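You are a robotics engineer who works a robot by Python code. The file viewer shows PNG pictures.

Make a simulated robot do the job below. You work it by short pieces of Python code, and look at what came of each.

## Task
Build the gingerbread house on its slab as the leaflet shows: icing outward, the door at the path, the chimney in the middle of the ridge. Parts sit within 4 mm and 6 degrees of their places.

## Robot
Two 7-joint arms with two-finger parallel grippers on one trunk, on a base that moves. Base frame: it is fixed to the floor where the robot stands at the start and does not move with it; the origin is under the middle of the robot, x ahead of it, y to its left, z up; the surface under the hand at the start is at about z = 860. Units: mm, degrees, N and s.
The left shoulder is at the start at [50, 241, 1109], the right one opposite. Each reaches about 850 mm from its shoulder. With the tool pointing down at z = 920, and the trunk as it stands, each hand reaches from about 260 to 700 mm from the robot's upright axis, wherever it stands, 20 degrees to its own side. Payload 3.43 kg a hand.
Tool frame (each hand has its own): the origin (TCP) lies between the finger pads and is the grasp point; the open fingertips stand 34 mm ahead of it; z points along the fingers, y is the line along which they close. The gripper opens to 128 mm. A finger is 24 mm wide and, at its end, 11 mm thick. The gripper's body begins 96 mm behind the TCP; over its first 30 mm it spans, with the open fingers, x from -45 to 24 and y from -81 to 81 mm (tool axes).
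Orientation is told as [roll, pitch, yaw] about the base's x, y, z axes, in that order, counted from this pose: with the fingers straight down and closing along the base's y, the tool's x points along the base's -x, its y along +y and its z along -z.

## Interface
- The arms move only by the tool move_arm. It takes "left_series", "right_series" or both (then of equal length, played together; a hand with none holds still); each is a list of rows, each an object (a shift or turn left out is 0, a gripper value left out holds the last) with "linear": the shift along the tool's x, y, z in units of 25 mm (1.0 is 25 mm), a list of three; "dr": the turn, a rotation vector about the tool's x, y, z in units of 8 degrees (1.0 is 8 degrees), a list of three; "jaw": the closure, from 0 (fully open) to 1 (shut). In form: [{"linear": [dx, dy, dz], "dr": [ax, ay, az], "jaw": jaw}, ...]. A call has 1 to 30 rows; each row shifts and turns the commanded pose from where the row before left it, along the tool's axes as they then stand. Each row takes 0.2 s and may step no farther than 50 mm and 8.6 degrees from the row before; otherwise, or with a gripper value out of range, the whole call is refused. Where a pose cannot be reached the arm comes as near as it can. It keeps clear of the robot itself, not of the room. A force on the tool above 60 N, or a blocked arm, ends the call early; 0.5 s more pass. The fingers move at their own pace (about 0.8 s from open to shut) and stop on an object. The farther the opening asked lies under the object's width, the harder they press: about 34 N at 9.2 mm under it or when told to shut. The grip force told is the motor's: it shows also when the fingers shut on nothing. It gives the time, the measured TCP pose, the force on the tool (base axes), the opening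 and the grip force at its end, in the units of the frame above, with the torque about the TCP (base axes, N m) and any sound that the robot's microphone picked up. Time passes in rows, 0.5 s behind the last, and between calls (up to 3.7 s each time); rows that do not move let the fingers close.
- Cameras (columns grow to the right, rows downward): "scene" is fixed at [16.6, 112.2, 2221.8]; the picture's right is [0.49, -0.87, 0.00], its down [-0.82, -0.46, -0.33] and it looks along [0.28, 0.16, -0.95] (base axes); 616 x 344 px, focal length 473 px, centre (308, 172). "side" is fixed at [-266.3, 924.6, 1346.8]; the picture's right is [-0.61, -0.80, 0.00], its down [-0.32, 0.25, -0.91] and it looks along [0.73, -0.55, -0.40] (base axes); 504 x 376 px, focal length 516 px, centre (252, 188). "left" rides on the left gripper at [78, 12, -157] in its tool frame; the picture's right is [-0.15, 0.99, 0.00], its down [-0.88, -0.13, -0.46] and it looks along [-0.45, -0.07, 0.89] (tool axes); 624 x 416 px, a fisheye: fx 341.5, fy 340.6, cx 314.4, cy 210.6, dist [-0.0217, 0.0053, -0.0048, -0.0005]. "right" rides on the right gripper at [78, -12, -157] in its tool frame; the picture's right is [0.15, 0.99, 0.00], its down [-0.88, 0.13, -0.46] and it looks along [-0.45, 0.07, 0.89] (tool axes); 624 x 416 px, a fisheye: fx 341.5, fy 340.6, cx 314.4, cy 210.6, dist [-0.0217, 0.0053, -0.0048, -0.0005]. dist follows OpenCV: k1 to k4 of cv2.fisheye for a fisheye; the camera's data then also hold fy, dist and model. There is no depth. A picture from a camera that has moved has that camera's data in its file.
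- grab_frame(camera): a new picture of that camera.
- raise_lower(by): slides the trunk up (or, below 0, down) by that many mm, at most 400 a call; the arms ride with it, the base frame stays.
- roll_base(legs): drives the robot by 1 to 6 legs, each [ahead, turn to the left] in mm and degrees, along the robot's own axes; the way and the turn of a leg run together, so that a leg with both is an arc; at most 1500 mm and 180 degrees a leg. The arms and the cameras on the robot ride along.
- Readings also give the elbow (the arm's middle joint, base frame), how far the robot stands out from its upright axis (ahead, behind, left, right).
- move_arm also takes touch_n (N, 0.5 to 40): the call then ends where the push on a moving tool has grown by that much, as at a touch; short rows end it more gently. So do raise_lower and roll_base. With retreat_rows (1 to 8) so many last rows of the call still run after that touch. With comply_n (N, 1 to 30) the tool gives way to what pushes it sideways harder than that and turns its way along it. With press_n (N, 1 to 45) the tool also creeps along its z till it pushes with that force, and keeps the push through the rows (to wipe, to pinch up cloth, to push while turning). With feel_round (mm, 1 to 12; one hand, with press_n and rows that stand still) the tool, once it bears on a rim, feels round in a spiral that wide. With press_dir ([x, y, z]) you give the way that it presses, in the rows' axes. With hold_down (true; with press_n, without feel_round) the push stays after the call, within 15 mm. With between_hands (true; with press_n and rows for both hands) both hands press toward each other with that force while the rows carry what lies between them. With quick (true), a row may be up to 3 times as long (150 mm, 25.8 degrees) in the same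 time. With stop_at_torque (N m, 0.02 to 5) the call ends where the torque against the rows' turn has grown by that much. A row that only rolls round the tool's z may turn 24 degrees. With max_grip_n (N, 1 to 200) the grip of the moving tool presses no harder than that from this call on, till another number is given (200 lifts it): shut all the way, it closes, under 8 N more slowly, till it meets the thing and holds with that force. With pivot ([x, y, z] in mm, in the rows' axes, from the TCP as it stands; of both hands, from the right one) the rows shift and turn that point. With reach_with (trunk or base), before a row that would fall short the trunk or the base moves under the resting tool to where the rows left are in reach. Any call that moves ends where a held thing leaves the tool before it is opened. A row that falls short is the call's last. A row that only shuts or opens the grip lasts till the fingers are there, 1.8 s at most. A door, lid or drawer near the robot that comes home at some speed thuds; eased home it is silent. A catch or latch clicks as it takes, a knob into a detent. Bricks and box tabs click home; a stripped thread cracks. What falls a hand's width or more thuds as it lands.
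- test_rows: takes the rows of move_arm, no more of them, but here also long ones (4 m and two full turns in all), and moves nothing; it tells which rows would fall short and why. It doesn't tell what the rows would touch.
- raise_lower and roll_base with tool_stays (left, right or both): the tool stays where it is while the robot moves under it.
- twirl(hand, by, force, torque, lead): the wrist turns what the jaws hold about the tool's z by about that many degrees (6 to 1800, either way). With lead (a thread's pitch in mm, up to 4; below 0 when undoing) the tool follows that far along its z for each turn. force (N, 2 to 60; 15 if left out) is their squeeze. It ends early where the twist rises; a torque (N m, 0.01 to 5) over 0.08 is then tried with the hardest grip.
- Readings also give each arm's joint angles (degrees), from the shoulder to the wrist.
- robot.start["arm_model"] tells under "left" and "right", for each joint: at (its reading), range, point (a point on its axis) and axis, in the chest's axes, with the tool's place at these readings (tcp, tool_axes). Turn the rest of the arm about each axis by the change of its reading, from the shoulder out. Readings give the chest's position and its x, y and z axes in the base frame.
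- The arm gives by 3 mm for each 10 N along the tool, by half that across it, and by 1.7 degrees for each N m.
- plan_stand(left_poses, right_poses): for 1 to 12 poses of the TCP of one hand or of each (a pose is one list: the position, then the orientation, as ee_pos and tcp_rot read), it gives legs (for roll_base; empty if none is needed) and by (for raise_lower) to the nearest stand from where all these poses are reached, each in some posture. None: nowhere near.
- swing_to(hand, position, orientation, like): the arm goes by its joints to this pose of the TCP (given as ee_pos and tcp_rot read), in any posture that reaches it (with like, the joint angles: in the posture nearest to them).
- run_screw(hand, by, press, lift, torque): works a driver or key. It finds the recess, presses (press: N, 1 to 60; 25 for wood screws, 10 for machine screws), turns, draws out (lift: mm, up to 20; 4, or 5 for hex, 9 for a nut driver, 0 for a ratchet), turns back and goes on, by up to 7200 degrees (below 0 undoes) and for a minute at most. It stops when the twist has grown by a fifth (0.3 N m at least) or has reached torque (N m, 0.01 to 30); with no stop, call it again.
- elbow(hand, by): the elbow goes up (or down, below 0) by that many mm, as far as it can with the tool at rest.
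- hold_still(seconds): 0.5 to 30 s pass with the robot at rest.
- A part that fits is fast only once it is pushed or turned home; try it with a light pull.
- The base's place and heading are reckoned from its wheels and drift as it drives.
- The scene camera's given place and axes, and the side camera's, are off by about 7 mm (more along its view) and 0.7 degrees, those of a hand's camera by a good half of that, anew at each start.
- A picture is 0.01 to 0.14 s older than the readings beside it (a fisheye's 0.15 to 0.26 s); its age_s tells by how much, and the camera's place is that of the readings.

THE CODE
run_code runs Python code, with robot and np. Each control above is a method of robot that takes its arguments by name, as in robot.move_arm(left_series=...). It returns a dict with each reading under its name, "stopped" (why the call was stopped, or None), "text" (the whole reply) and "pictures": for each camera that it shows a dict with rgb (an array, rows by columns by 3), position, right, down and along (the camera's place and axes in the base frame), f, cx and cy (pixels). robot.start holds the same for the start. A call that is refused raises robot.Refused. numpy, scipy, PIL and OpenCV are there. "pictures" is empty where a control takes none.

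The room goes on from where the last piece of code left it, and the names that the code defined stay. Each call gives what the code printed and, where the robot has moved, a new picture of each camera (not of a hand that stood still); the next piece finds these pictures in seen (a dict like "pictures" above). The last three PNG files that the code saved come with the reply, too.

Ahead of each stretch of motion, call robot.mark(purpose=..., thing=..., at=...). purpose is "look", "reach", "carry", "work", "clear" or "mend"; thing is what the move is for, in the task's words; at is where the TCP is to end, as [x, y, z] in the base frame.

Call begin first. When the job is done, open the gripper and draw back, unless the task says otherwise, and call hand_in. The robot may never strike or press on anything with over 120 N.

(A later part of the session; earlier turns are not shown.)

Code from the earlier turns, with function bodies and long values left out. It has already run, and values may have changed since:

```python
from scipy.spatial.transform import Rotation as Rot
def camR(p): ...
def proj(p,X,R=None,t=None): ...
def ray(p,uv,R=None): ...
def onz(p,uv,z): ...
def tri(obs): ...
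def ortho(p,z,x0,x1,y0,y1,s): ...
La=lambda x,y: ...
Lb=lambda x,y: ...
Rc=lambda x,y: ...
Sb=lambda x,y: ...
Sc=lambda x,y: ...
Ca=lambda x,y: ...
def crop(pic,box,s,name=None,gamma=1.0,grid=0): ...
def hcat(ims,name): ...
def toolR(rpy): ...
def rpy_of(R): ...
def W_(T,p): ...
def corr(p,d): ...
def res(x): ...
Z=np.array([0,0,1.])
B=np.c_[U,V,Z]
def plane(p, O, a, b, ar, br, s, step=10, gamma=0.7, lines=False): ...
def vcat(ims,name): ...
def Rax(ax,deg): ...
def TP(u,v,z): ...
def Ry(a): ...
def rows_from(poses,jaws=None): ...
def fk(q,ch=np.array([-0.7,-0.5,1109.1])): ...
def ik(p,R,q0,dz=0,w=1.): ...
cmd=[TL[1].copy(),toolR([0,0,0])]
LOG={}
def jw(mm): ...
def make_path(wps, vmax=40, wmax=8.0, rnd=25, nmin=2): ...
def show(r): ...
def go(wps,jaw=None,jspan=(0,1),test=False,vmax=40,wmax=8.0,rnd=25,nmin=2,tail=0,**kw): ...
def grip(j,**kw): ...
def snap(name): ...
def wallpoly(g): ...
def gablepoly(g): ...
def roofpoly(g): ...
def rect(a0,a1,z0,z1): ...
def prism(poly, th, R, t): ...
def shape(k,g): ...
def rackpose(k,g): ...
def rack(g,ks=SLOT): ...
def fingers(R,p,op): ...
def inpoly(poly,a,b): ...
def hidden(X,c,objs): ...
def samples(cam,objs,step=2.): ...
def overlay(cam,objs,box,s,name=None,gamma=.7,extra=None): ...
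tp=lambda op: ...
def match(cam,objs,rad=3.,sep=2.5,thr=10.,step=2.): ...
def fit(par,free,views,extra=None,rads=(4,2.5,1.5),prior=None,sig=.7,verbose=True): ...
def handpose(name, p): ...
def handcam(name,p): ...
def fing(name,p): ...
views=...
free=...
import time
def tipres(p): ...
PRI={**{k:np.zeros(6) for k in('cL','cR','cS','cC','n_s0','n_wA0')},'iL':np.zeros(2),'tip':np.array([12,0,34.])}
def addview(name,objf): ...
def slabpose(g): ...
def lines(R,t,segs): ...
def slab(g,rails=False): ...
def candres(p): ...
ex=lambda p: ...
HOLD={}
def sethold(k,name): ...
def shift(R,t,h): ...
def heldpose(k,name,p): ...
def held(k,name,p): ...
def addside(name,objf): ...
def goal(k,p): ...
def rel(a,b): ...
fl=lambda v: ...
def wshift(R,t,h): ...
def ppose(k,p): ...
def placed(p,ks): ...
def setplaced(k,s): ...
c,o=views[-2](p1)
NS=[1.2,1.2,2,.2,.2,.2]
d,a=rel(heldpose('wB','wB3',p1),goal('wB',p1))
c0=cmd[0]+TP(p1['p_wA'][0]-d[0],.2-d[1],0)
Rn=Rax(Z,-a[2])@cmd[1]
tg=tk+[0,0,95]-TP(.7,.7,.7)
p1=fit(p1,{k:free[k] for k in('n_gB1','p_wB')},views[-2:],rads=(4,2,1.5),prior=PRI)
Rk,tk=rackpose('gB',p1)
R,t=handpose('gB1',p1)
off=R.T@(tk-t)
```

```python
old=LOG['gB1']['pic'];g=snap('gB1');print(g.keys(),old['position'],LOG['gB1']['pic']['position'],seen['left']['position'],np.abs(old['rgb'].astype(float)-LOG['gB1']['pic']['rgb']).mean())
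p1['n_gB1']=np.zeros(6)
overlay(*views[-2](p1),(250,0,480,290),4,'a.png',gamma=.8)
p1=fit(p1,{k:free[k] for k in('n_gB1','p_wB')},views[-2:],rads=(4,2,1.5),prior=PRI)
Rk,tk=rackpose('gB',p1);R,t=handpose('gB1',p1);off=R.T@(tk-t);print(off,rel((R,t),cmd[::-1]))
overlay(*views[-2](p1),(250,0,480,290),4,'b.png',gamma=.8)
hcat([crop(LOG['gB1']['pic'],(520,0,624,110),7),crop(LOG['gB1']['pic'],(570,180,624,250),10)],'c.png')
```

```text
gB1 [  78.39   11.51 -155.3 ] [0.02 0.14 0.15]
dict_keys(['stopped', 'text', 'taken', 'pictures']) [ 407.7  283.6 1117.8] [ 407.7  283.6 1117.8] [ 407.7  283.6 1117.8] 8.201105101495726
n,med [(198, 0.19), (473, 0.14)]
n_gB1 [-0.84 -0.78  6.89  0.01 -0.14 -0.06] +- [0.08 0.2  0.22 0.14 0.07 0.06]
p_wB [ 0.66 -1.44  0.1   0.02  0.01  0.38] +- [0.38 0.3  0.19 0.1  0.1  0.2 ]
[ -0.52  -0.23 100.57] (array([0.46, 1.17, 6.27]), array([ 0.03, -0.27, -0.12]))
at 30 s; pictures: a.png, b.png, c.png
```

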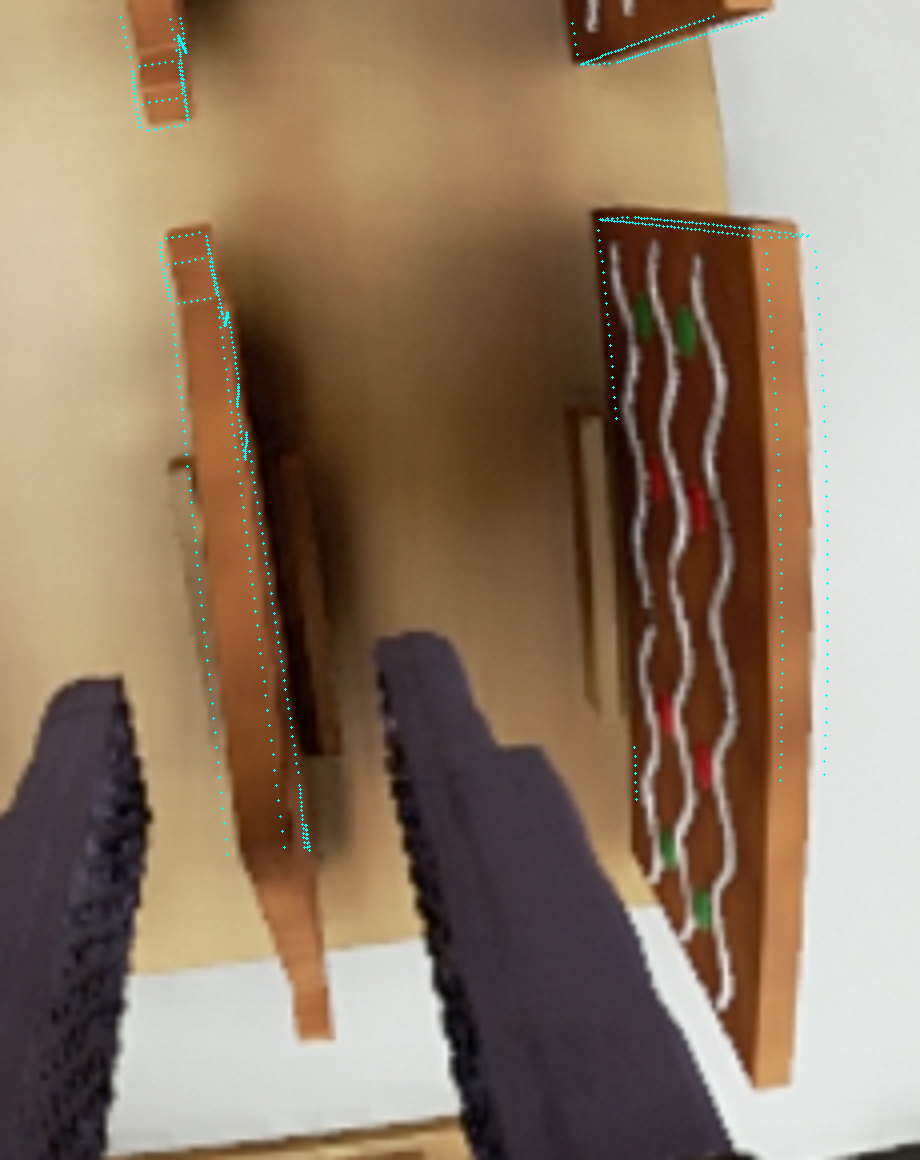

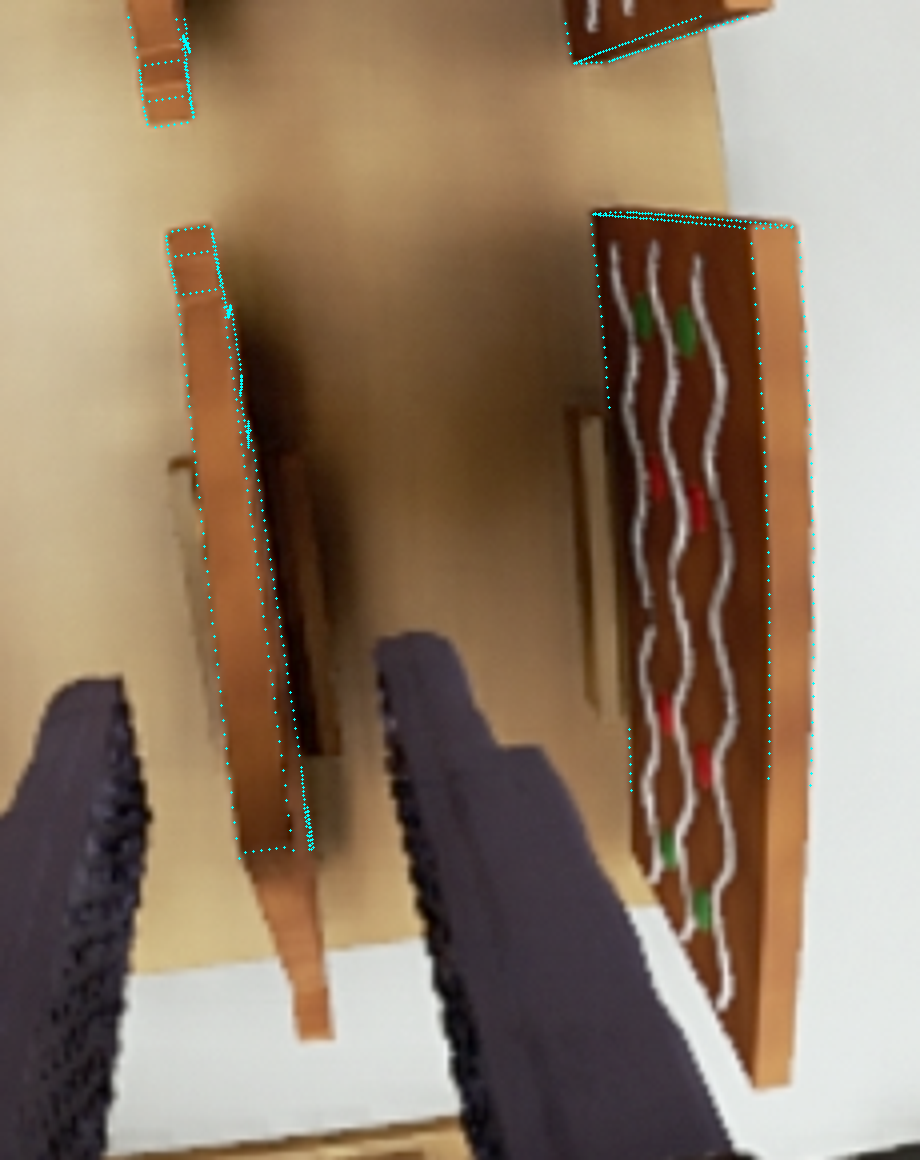

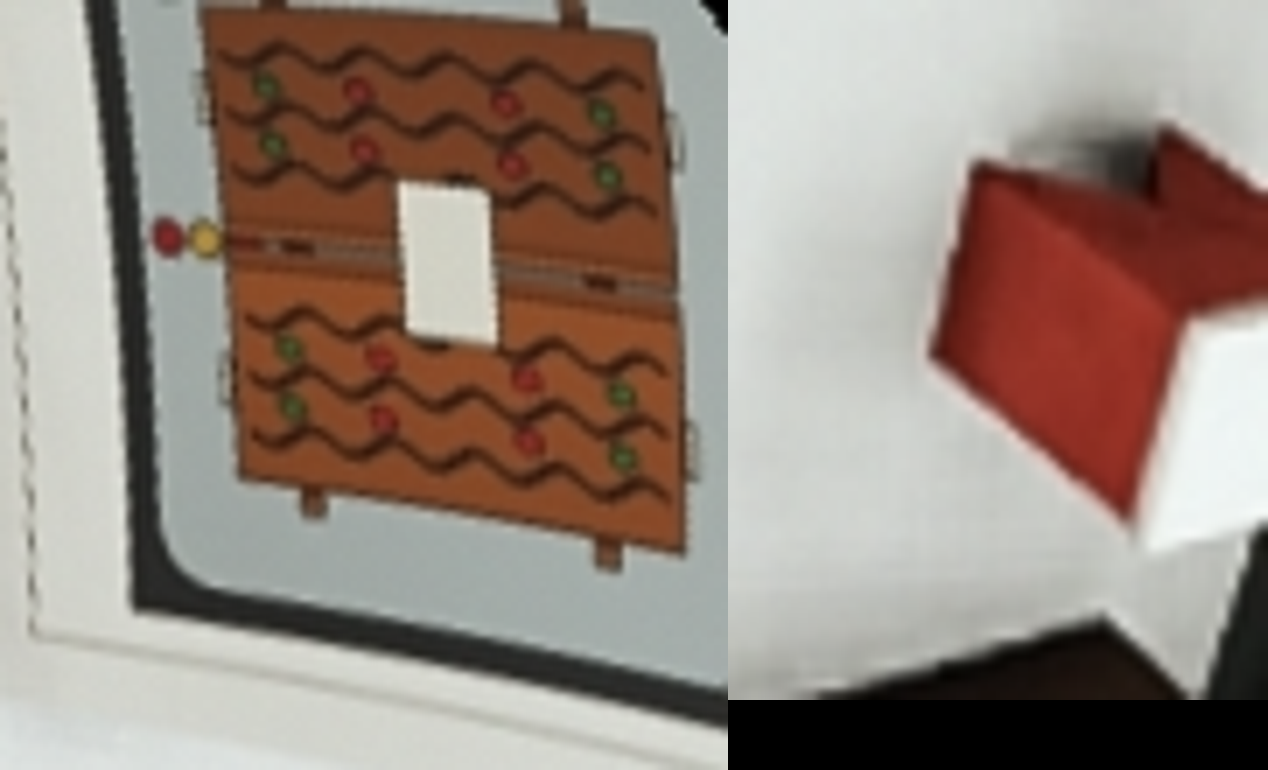

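```python
print([(k,v['pic']['age_s']) for k,v in LOG.items() if k!='last'])
r=grip(1.0,max_grip_n=20)
snap('gB1');p1['n_gB1']=np.zeros(6)
p1=fit(p1,{k:free[k] for k in('n_gB1','p_wB')},views[-2:],rads=(4,2,1.5),prior=PRI)
Rk,tk=rackpose('gB',p1);R,t=handpose('gB1',p1);off=R.T@(tk-t);print(off,rel((R,t),cmd[::-1]))
overlay(*views[-2](p1),(250,0,480,290),4,'b.png',gamma=.8)
```

```text
[('s0', 0.218), ('wA0', 0.234), ('wA1', 0.211), ('wA2', 0.237), ('wA3', 0.212), ('wA4', 0.221), ('wB1', 0.229), ('wB3', 0.223), ('wB4', 0.217), ('gB1', 0.239)]
t 32.0 stop None uvz [448.2  109.94 962.4 ] err [1.16 1.62 0.08] rot err [ 0.    0.   -0.05] F [-0.14 -0.17  0.1 ] M [-0.03  0.03  0.05] open 5.4 20.1 q [-53.9, 134.8, 62.3, 111.7, 112.9, -81.0, -18.8] chest [-0.5, 0.5, 1110.1] [1.9, -1.5, 0.0]
["left joints allow a turn about the tool's z of: [150.0, -200.0]"]
gB1 [  78.36   11.61 -155.3 ] [-0.    0.12  0.15]
n,med [(163, 0.21), (473, 0.14)]
n_gB1 [-0.37  0.2  -0.78  0.08 -0.12  0.08] +- [0.12 0.19 0.25 0.14 0.09 0.08]
p_wB [ 0.68 -1.44  0.1   0.02  0.01  0.37] +- [0.38 0.3  0.19 0.1  0.1  0.2 ]
[-1.67 -0.56 92.82] (array([ 0.88,  2.23, -1.48]), array([ 0.09, -0.23,  0.01]))
at 32 s; pictures: scene, left, side, b.png
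```

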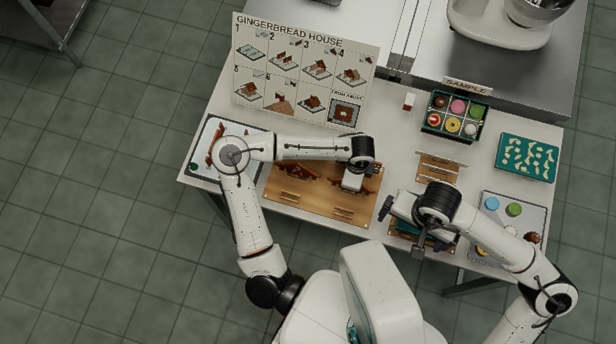

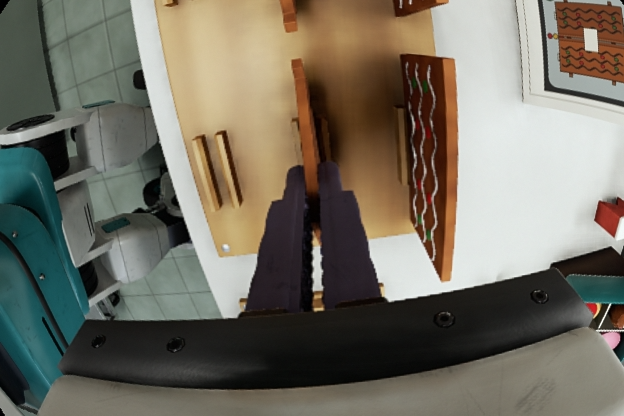

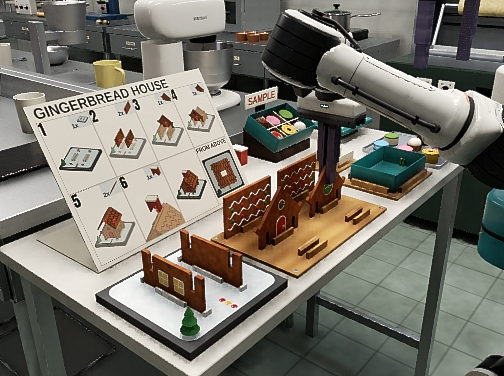

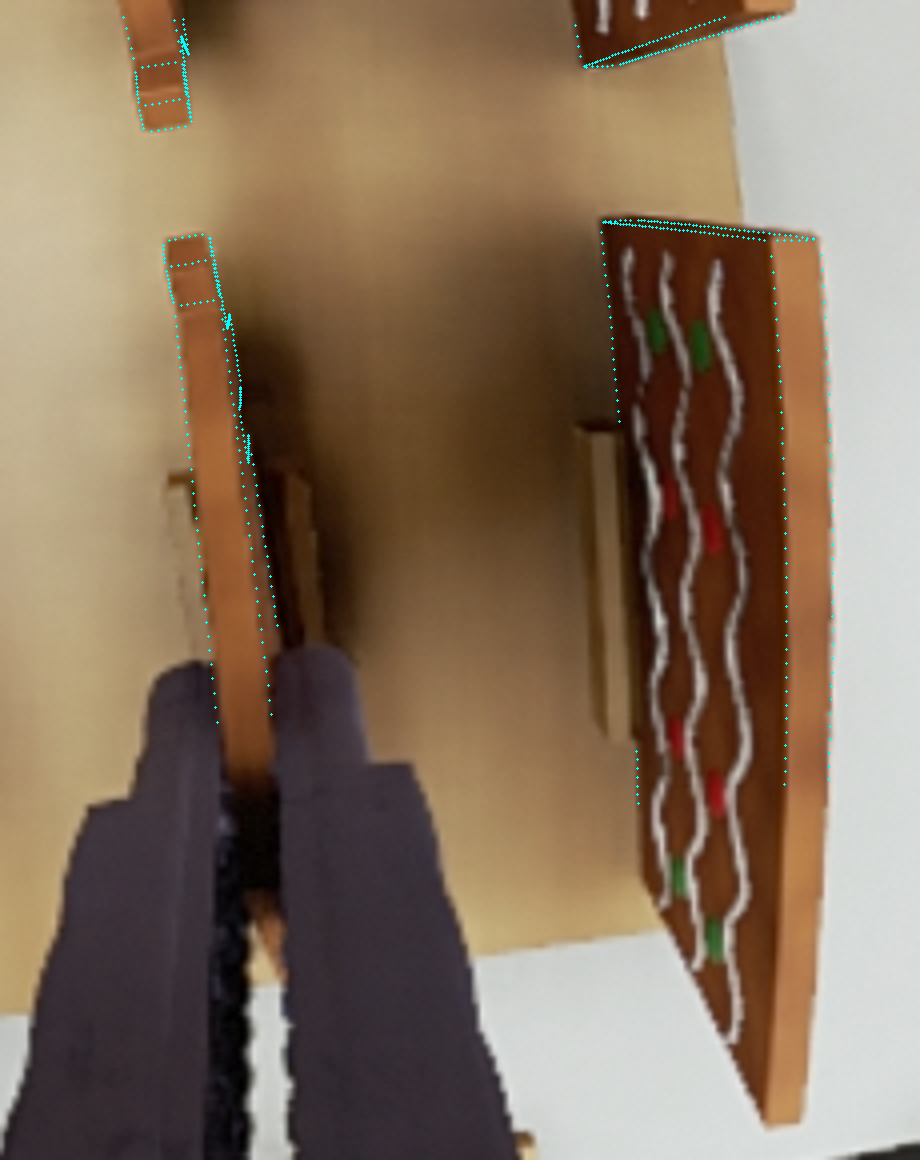

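```python
NS=[.5,.5,.6,.12,.12,.12]
for k in free:
    if k.startswith('n_'): free[k]=NS
free['n_wA0']=[.7,1.5,2,.15,.15,.6]
for k in('n_wA1','n_wA3','n_wB1','n_wB3'): free[k]=[.6,.6,1.5,.15,.15,.15];PRI[k]=np.array([0,0,1.,0,0,0])
for k in('n_wA4','n_wB4'): free[k]=[.6,.6,1.2,.15,.15,.15]
addview('wA2',lambda p:rack(p,['gD','r1','gB','r2','wB']))
free['h_wB']=[.5,.5,1.5,.3,.3,.3]
t0=time.time();p1=fit(p1,free,views,extra=ex,rads=(1.7,),prior=PRI);print(time.time()-t0)
sethold('gB','gB1');print(HOLD['gB'])
def toolfor(k,Rg,tg):
    Rh,th=shift(*HOLD[k],p1['h_'+k]);R=Rg@Rh.T;return tg-R@th,R
pg,Rg_=toolfor('gB',*goal('gB',p1));print(pg@B,rpy_of(Rg_))
robot.mark(purpose='carry',thing='back gable',at=fl(pg))
wp=[(cmd[0]+[0,0,60],cmd[1]),(TP(447,135,1086),Ry(-80)),(TP(462,290,1092),Ry(5)),(pg+TP(0,-6,112),Ry(88)),(pg+[0,0,72],Ry(90.1))]
ps=go(wp,vmax=34,wmax=8.4,rnd=20,tail=2,test=True)
```

```text
n,med [(918, 0.14), (421, 0.12), (759, 0.11), (652, 0.15), (359, 0.12), (409, 0.17), (137, 0.27), (372, 0.11), (111, 0.34), (256, 0.12), (601, 0.15), (463, 0.11), (566, 0.13), (414, 0.12), (164, 0.19), (471, 0.1), (265, 0.1)]
t 6.67 +- 0.03
wl 64.64 +- 0.1
wh 59.41 +- 0.15
ws 45.03 +- 0.1
sw 4.48 +- 0.04
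gs 39.98 +- 0.08
gw 57.73 +- 0.11
gh 105.21 +- 0.18
gl 63.51 +- 0.1
lip 9.01 +- 0.12
rt 6.63 +- 0.07
rl 67.45 +- 0.16
rh 85.19 +- 0.16
z0 868.9 +- 0.56
ru 447.44 +- 0.24
rv 190.8 +- 0.25
ry 0.26 +- 0.07
du 74.93 +- 0.09
dv 81.91 +- 0.1
cL [-1.65  0.38  3.8   0.16  0.37  0.07] +- [0.22 0.33 0.56 0.06 0.06 0.06]
cR [ 0.58  3.68  2.63 -0.16 -0.14  0.22] +- [0.91 0.88 1.29 0.09 0.11 0.07]
cS [1.86 0.34 0.32 0.14 0.26 0.51] +- [1.06 1.09 1.1  0.06 0.07 0.05]
n_s0 [ 0.26  0.56  0.4  -0.05 -0.08 -0.06] +- [0.32 0.34 0.42 0.07 0.07 0.05]
n_wA0 [ 0.4  -0.53  0.52  0.02  0.01  0.04] +- [0.25 0.32 0.36 0.09 0.08 0.07]
iL [-0.01 -0.01] +- [0.14 0.09]
tip [11.75  0.74 31.81] +- [0.14 0.16 0.55]
n_wA1 [-0.26  0.39 -1.08 -0.03  0.1   0.  ] +- [0.24 0.28 0.36 0.09 0.08 0.07]
su 450.16 +- 0.31
sv 493.34 +- 0.28
sy 0.2 +- 0.07
sz 877.83 +- 0.55
sb [104.78 109.81   2.42] +- [0.14 0.15 0.09]
sn [ 95.02 100.39] +- [0.13 0.14]
cand [-73.81  11.95   0.5 ] +- [0.21 0.2  0.29]
h_wA [ 0.32  0.18 -0.18 -0.19  0.14 -0.09] +- [0.17 0.2  0.36 0.16 0.14 0.13]
n_wA3 [-0.5   0.31  1.39 -0.3  -0.09  0.28] +- [0.32 0.32 0.39 0.09 0.1  0.06]
n_wA4 [ 0.16 -0.51  0.23  0.15  0.06  0.01] +- [0.31 0.32 0.39 0.09 0.1  0.06]
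n_wB1 [-0.59 -0.29  1.09  0.03  0.05 -0.01] +- [0.31 0.33 0.36 0.11 0.08 0.08]
h_wB [ 0.06 -0.12 -2.87  0.05  0.09 -0.2 ] +- [0.18 0.21 0.49 0.17 0.14 0.13]
p_wA [0.73 0.37 0.5  0.04 0.01 0.14] +- [0.15 0.13 0.13 0.08 0.08 0.08]
n_wB3 [ 0.38 -0.25  3.98  0.05  0.12 -0.  ] +- [0.25 0.26 0.34 0.07 0.08 0.05]
n_wB4 [ 0.1  -0.39 -0.26  0.01 -0.02 -0.08] +- [0.25 0.25 0.34 0.07 0.08 0.05]
n_gB1 [-0.27  0.06 -0.28  0.03 -0.05  0.04] +- [0.3  0.32 0.36 0.1  0.08 0.08]
p_wB [ 0.76 -1.31  0.09  0.01  0.01  0.23] +- [0.41 0.33 0.19 0.1  0.1  0.21]
n_wA2 [ 0.21 -0.04 -0.51 -0.01 -0.    0.04] +- [0.25 0.29 0.35 0.08 0.08 0.07]
31.208118677139282
(array([[ 0.,  1.,  0.],
       [ 1., -0.,  0.],
       [ 0.,  0., -1.]]), array([-1.57, -0.47, 92.44]))
[494.98 491.99 970.28] [  0.17   0.04 102.67]
29 rows: every row is in reach
at 32 s; pictures: scene, side
```

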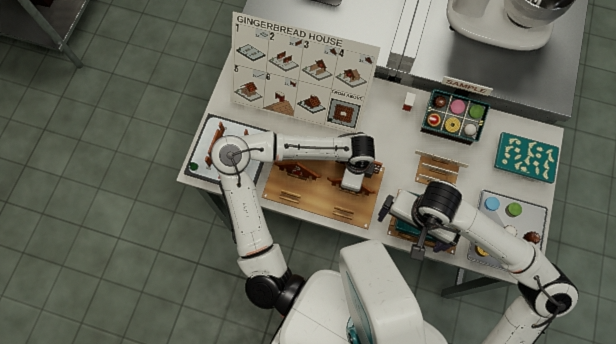

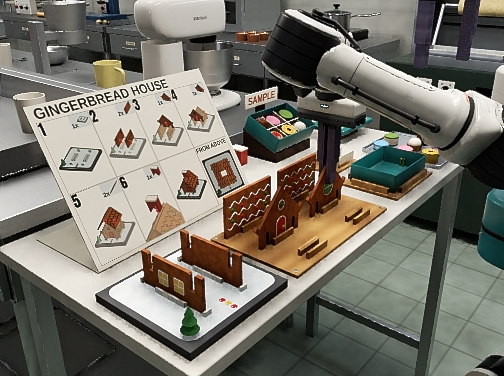

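```python
r=go(wp,vmax=34,wmax=8.4,rnd=20,tail=2)
snap('gB3')
free['p_wA']=free['p_wB']=[1,1,.2,.1,.1,.5]
addview('gB3',lambda p:{**rack(p,['gD','r1','r2']),**slab(p),**placed(p,['wA','wB']),**held('gB','gB3',p)});addside('gB3',lambda p:{**slab(p),**placed(p,['wA','wB']),**held('gB','gB3',p)})
p1=fit(p1,{k:free[k] for k in('n_gB3','h_gB','p_wA','p_wB')},views[-2:],rads=(4,2,1.5),prior=PRI)
print(rel(heldpose('gB','gB3',p1),goal('gB',p1)));print(rel(handpose('gB3',p1),cmd[::-1]))
overlay(*views[-2](p1),(200,0,530,290),4,'a.png',gamma=.8)
overlay(*views[-1](p1),(110,150,270,320),7,'b.png')
```

```text
29 rows: every row is in reach
t 37.9 stop None uvz [ 495.37  493.04 1043.4 ] err [0.39 1.05 1.12] rot err [-0.   -0.2  -0.25] F [ 0.29 -0.07 -0.8 ] M [-0.   -0.01 -0.01] open 5.4 19.6 q [-11.6, 108.7, 20.9, 75.8, 106.0, -102.3, 95.2] chest [-0.5, 0.4, 1109.5] [1.9, -1.5, 0.0]
["left joints allow a turn about the tool's z of: [260.0, -80.0]"]
gB3 [  77.64    9.56 -156.13] [0.06 0.21 0.13]
n,med [(575, 0.18), (566, 0.14)]
n_gB3 [-0.12 -0.35 -1.1  -0.06  0.06 -0.05] +- [0.26 0.23 0.2  0.07 0.08 0.05]
h_gB [-0.23 -0.05  0.38  0.09  0.37 -0.03] +- [0.17 0.23 0.27 0.24 0.14 0.15]
p_wA [0.91 0.1  0.2  0.   0.04 0.1 ] +- [0.2  0.15 0.13 0.09 0.09 0.14]
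p_wB [ 0.08 -0.54  0.39  0.04  0.03  0.17] +- [0.17 0.12 0.14 0.09 0.09 0.1 ]
(array([ 1.55,  0.54, 72.  ]), array([-0.15, -0.53, -0.33]))
(array([ 1.06,  0.59, -0.38]), array([-0.1 ,  0.01, -0.29]))
at 38 s; pictures: scene, left, side, a.png, b.png
```

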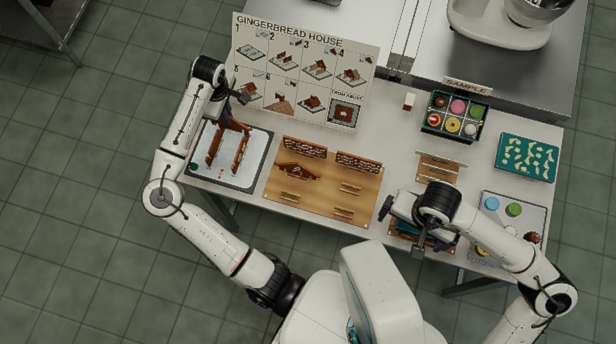

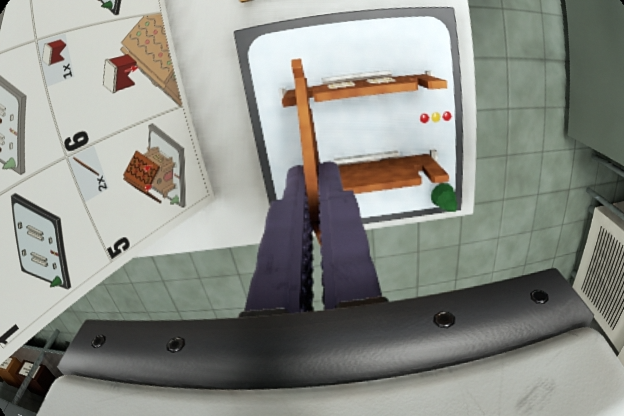

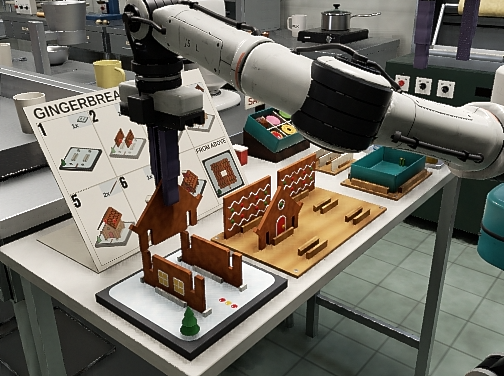

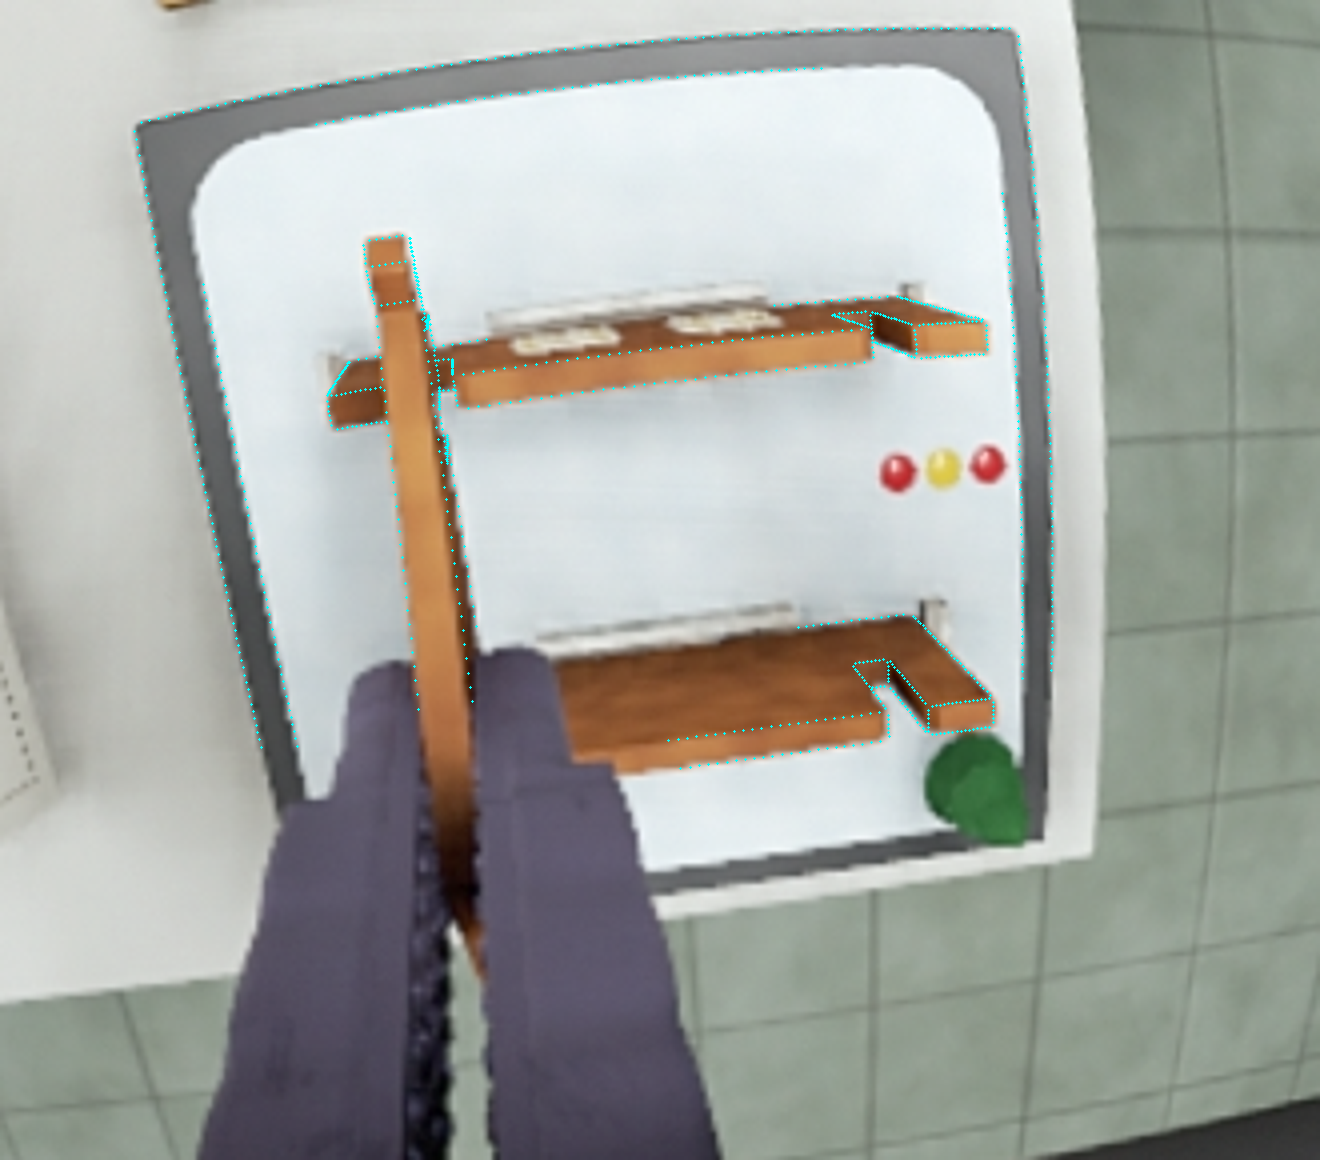

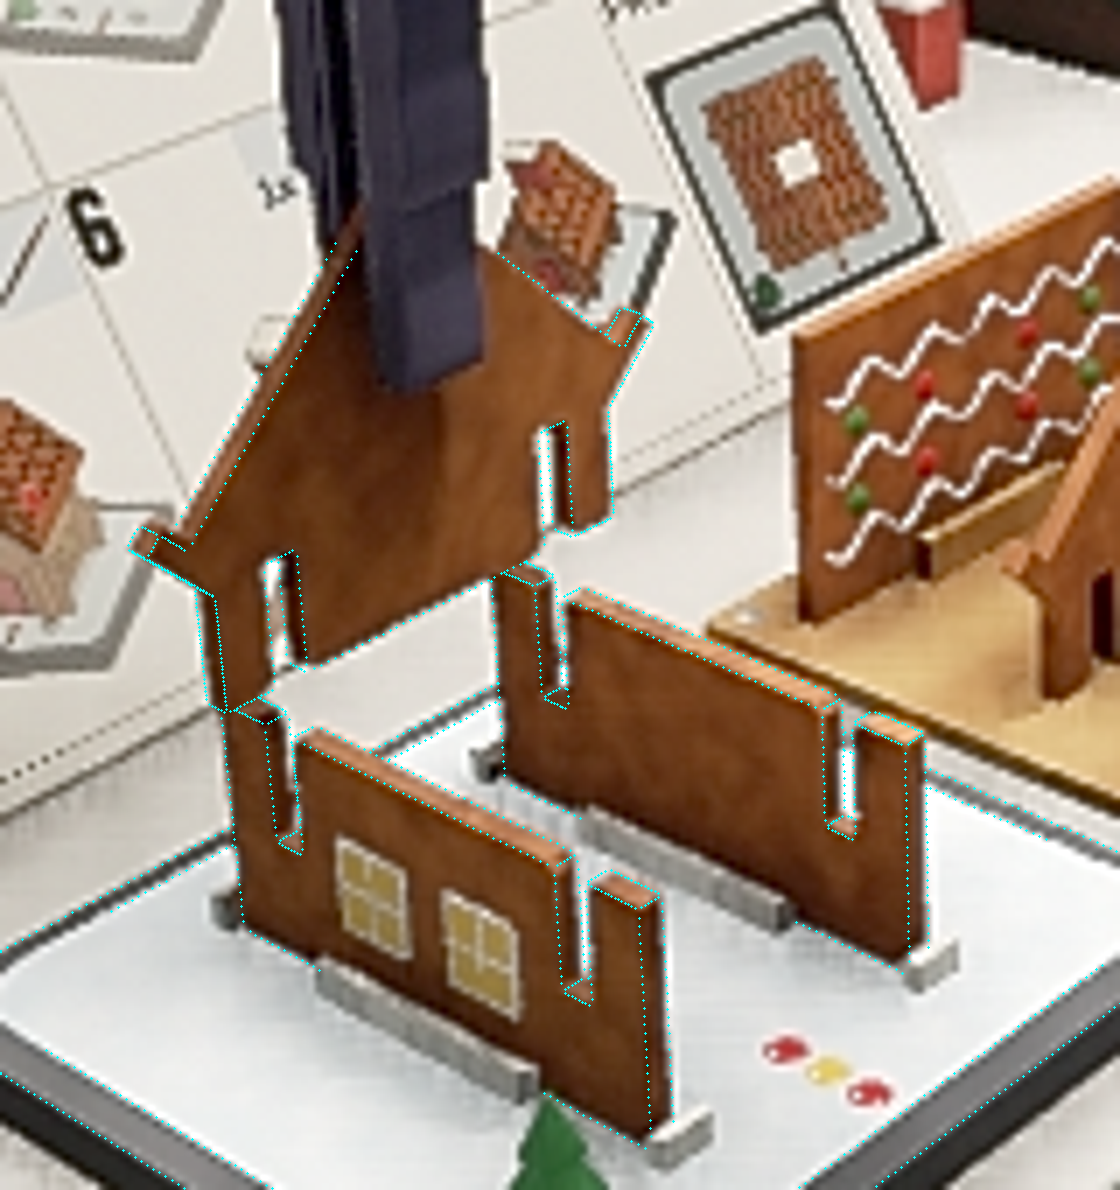

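```python
c0=cmd[0]+TP(-.75,-.65,0);Rn=cmd[1]
r=go([(c0-[0,0,8],Rn),(c0-[0,0,76],Rn)],vmax=5,rnd=1,touch_n=4)
snap('gB4')
addview('gB4',lambda p:{**rack(p,['gD','r1','r2']),**slab(p),**placed(p,['wA','wB']),**held('gB','gB4',p)});addside('gB4',lambda p:{**slab(p),**placed(p,['wA','wB']),**held('gB','gB4',p)})
p1=fit(p1,{k:free[k] for k in('n_gB4','p_wA','p_wB')},views[-2:],rads=(4,2,1.5),prior=PRI)
print(rel(heldpose('gB','gB4',p1),goal('gB',p1)));print(rel(handpose('gB4',p1),(Rn,c0)))
crop(LOG['gB4']['side'],(110,170,270,330),7,'b.png',gamma=.7)
```

```text
17 rows: every row is in reach
t 41.9 stop stopped in row 17 (left hand): the force on the tool changed by as much as was asked; the commanded pose now lies on the row's line, as far along as the tool got uvz [493.49 490.59 972.7 ] err [-0.74 -0.75  6.42] rot err [-0.   -0.3  -0.45] F [0.03 0.61 0.  ] M [ 0.01 -0.02  0.01] open 5.4 19.9 q [-10.3, 100.6, 16.6, 82.6, 99.7, -97.1, 98.0] chest [-0.5, 0.5, 1109.4] [1.9, -1.5, 0.0]
["left joints allow a turn about the tool's z of: [270.0, -100.0]", "stopped in row 17 (left hand): the force on the tool changed by as much as was asked; the commanded pose now lies on the row's line, as far along as the tool got"]
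gB4 [  76.52   10.1  -155.76] [0.11 0.19 0.15]
n,med [(455, 0.17), (489, 0.13)]
n_gB4 [ 0.32  0.16 -0.81 -0.04  0.11  0.11] +- [0.2  0.15 0.17 0.08 0.09 0.05]
p_wA [ 0.55 -0.59  0.28  0.04  0.03 -0.37] +- [0.32 0.22 0.16 0.1  0.1  0.21]
p_wB [ 0.06 -0.84  0.3   0.03  0.02 -0.02] +- [0.17 0.12 0.14 0.08 0.09 0.08]
(array([-0.04, -0.92,  1.37]), array([-0.15, -0.58, -0.39]))
(array([  0.14,  -0.22, -71.01]), array([-0.1 , -0.04, -0.35]))
at 42 s; pictures: scene, left, side, b.png
```

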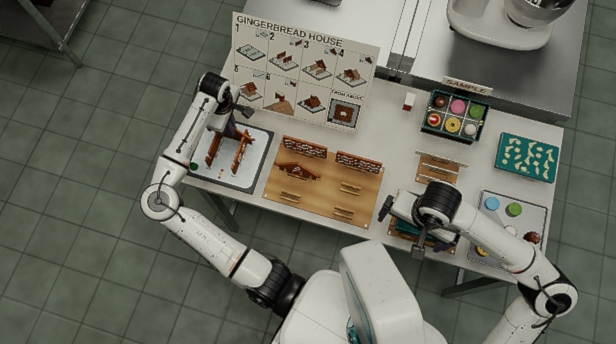

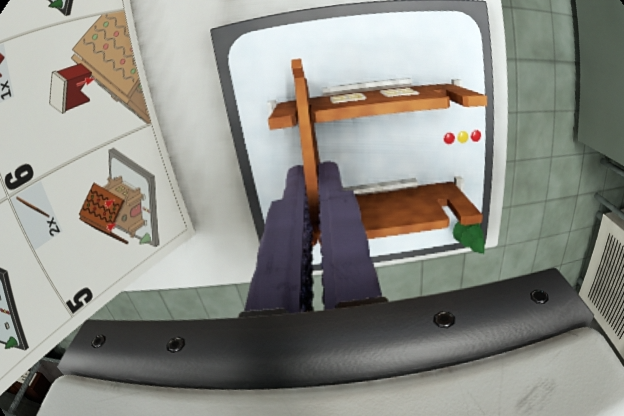

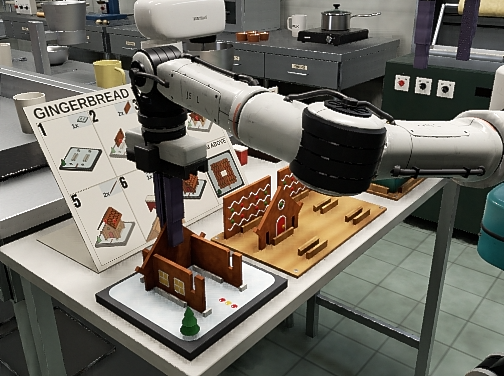

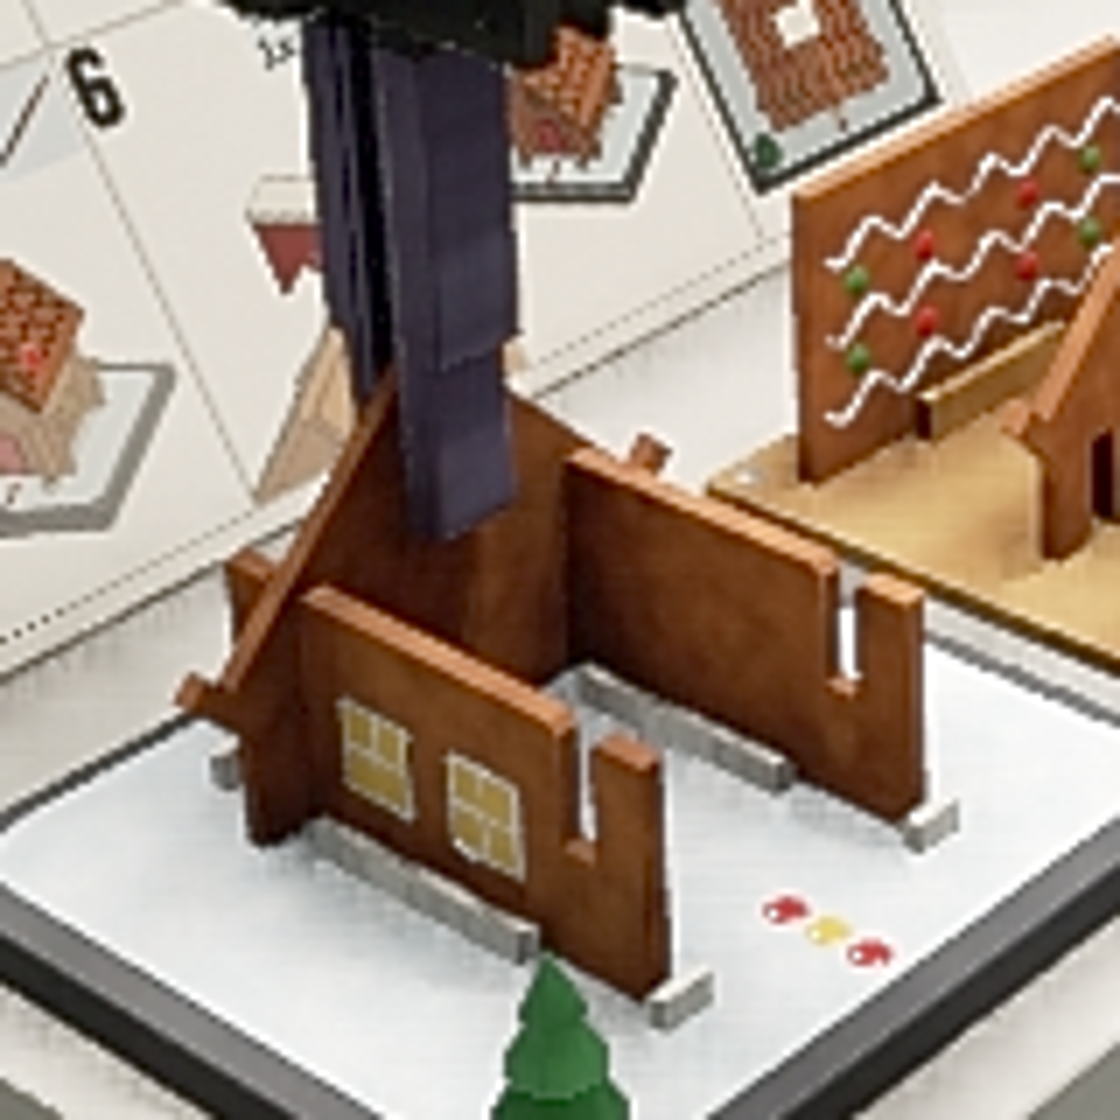

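```python
cmd[0]=np.array([c0[0],c0[1],971.8])
robot.mark(purpose='clear',thing='back gable',at=fl(cmd[0]+[0,0,60]))
grip(jw(24))
Rk,tk=rackpose('gD',p1);tg=tk+[0,0,93]-TP(.7,.7,0);print(tg@B)
robot.mark(purpose='reach',thing='door gable',at=fl(tg))
r=go([(cmd[0]+[0,0,68],cmd[1]),(tg+[0,0,70],Ry(90.3)),(tg,Ry(90.3))],jaw=jw(36),jspan=(.2,.6),vmax=30,wmax=7,rnd=20,tail=2)
snap('gD1')
addview('gD1',lambda p:rack(p,['gD','r1','r2']));setplaced('gB',[1,1,.3,.1,1,.5]);addside('gD1',lambda p:{**slab(p),**placed(p,['wA','wB','gB'])})
p1=fit(p1,{k:free[k] for k in('n_gD1','p_gB')},views[-2:],rads=(4,2,1.5),prior=PRI)
Rk,tk=rackpose('gD',p1);R,t=handpose('gD1',p1);off=R.T@(tk-t);print(off,rel((R,t),cmd[::-1]))
```

```text
t 42.6 stop None uvz [493.49 490.59 972.7 ] err [-0.74 -0.75  0.9 ] rot err [-0.   -0.3  -0.45] F [ 0.35 -0.28  0.2 ] M [0.01 0.02 0.01] open 24.4 0.1 q [-10.3, 100.6, 16.6, 82.6, 99.6, -97.1, 98.0] chest [-0.5, 0.5, 1109.5] [1.9, -1.5, 0.0]
["left joints allow a turn about the tool's z of: [270.0, -100.0]"]
[446.37 272.01 961.9 ]
16 rows: every row is in reach
t 46.1 stop None uvz [446.09 270.74 961.7 ] err [-0.28 -1.27 -0.2 ] rot err [ 0.1   0.   -0.15] F [0.22 0.05 0.7 ] M [0.03 0.02 0.03] open 36.5 0.1 q [-20.9, 117.6, 24.1, 115.5, 113.7, -80.0, 136.8] chest [0.7, -0.5, 1107.8] [1.9, -1.5, 0.0]
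["left joints allow a turn about the tool's z of: [310.0, -50.0]"]
gD1 [  76.92   10.43 -155.83] [0.11 0.05 0.15]
n,med [(174, 0.12), (522, 0.1)]
n_gD1 [-0.4  -0.22 -0.51 -0.02  0.05 -0.01] +- [0.08 0.21 0.18 0.1  0.06 0.06]
p_gB [ 0.47 -1.27  0.21  0.01  0.33 -0.  ] +- [0.53 0.4  0.27 0.1  0.32 0.3 ]
[-2.01 -1.   91.7 ] (array([-0.09, -1.34, -1.3 ]), array([ 0.02,  0.13, -0.2 ]))
at 46 s; pictures: scene, left, side
```

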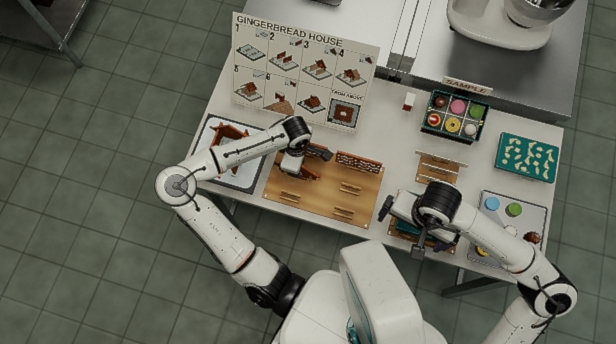

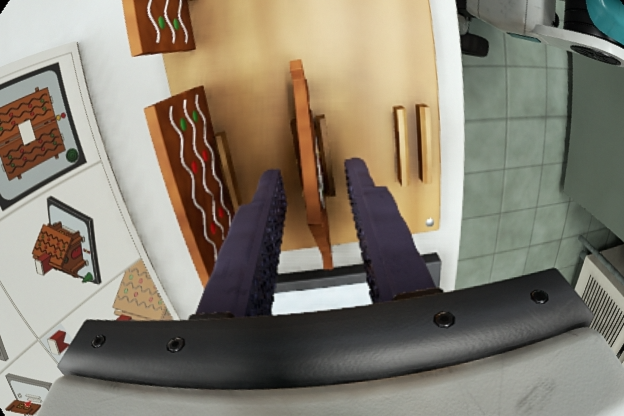

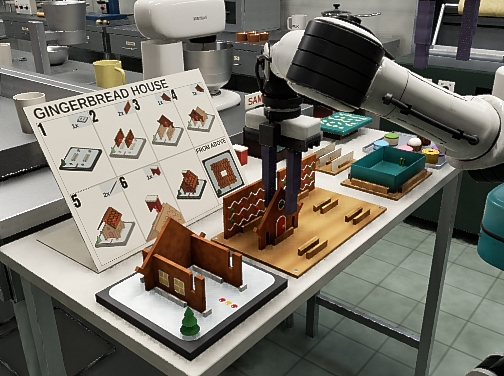

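```python
sethold('gD','gD1');HOLD['gD'][1][1]=-.3;free['h_gD']=[.7,.4,.4,.3,.5,.3]
r=grip(1.0,max_grip_n=20)
assert 3.5<r['left_opening']<8
pg,Rg_=toolfor('gD',*goal('gD',p1));print(pg@B,rpy_of(Rg_))
robot.mark(purpose='carry',thing='door gable',at=fl(pg))
r=go([(cmd[0]+[0,0,45],cmd[1]),(TP(436,340,1060),Ry(90.2)),(pg+TP(0,-8,92),Ry(90.1)),(pg+TP(0,-.7,71),Ry(90.1))],vmax=30,rnd=20,tail=2)
snap('gD3')
addview('gD3',lambda p:{**rack(p,['r1','r2']),**slab(p),**placed(p,['wA','wB','gB']),**held('gD','gD3',p)});addside('gD3',lambda p:{**slab(p),**placed(p,['wA','wB','gB']),**held('gD','gD3',p)})
p1=fit(p1,{k:free[k] for k in('n_gD3','h_gD','p_wA','p_wB','p_gB')},views[-2:],rads=(4,2,1.5),prior=PRI)
print(rel(heldpose('gD','gD3',p1),goal('gD',p1)));print(rel(handpose('gD3',p1),cmd[::-1]))
overlay(*views[-2](p1),(110,0,440,290),4,'a.png',gamma=.8)
overlay(*views[-1](p1),(110,160,270,330),7,'b.png')
```

```text
t 48.1 stop None uvz [446.21 270.81 961.6 ] err [-0.16 -1.19 -0.3 ] rot err [ 0.    0.   -0.15] F [0.04 0.2  0.2 ] M [-0.01 -0.01 -0.02] open 5.2 18.8 q [-20.9, 117.5, 24.0, 115.5, 113.6, -79.9, 136.7] chest [0.7, -0.5, 1107.8] [1.9, -1.5, 0.0]
["left joints allow a turn about the tool's z of: [310.0, -50.0]"]
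[405.04 491.14 969.53] [  0.13  -0.02 102.59]
14 rows: every row is in reach
t 51.1 stop None uvz [ 407.    492.33 1042.  ] err [1.96 1.88 1.47] rot err [0.   0.   0.05] F [-0.94  0.82 -0.1 ] M [ 0.   -0.03  0.  ] open 5.2 19.0 q [31.6, 117.1, -24.5, 96.0, 113.9, -96.9, 97.2] chest [-0.5, 0.3, 1109.2] [1.9, -1.5, 0.0]
["left joints allow a turn about the tool's z of: [270.0, -90.0]"]
gD3 [  79.02   12.79 -154.5 ] [-0.03  0.08  0.23]
n,med [(635, 0.18), (578, 0.14)]
n_gD3 [ 0.13 -0.3  -0.8  -0.04  0.16 -0.13] +- [0.21 0.22 0.17 0.07 0.07 0.05]
h_gD [ 0.19  0.22 -0.04 -0.08 -0.52 -0.21] +- [0.24 0.23 0.28 0.24 0.17 0.15]
p_wA [ 0.63 -0.48  0.28  0.01  0.01 -0.32] +- [0.21 0.16 0.15 0.1  0.09 0.17]
p_wB [-0.05 -0.6   0.13  0.03  0.02 -0.14] +- [0.18 0.14 0.19 0.09 0.1  0.11]
p_gB [ 0.19 -0.64  0.24 -0.02  0.06 -0.13] +- [0.17 0.21 0.24 0.09 0.13 0.14]
(array([ 1.46,  0.31, 70.46]), array([-0.12, -0.38, -0.3 ]))
(array([ 1.49,  0.87, -0.5 ]), array([-0.03,  0.27, -0.15]))
at 51 s; pictures: scene, left, side, a.png, b.png
```

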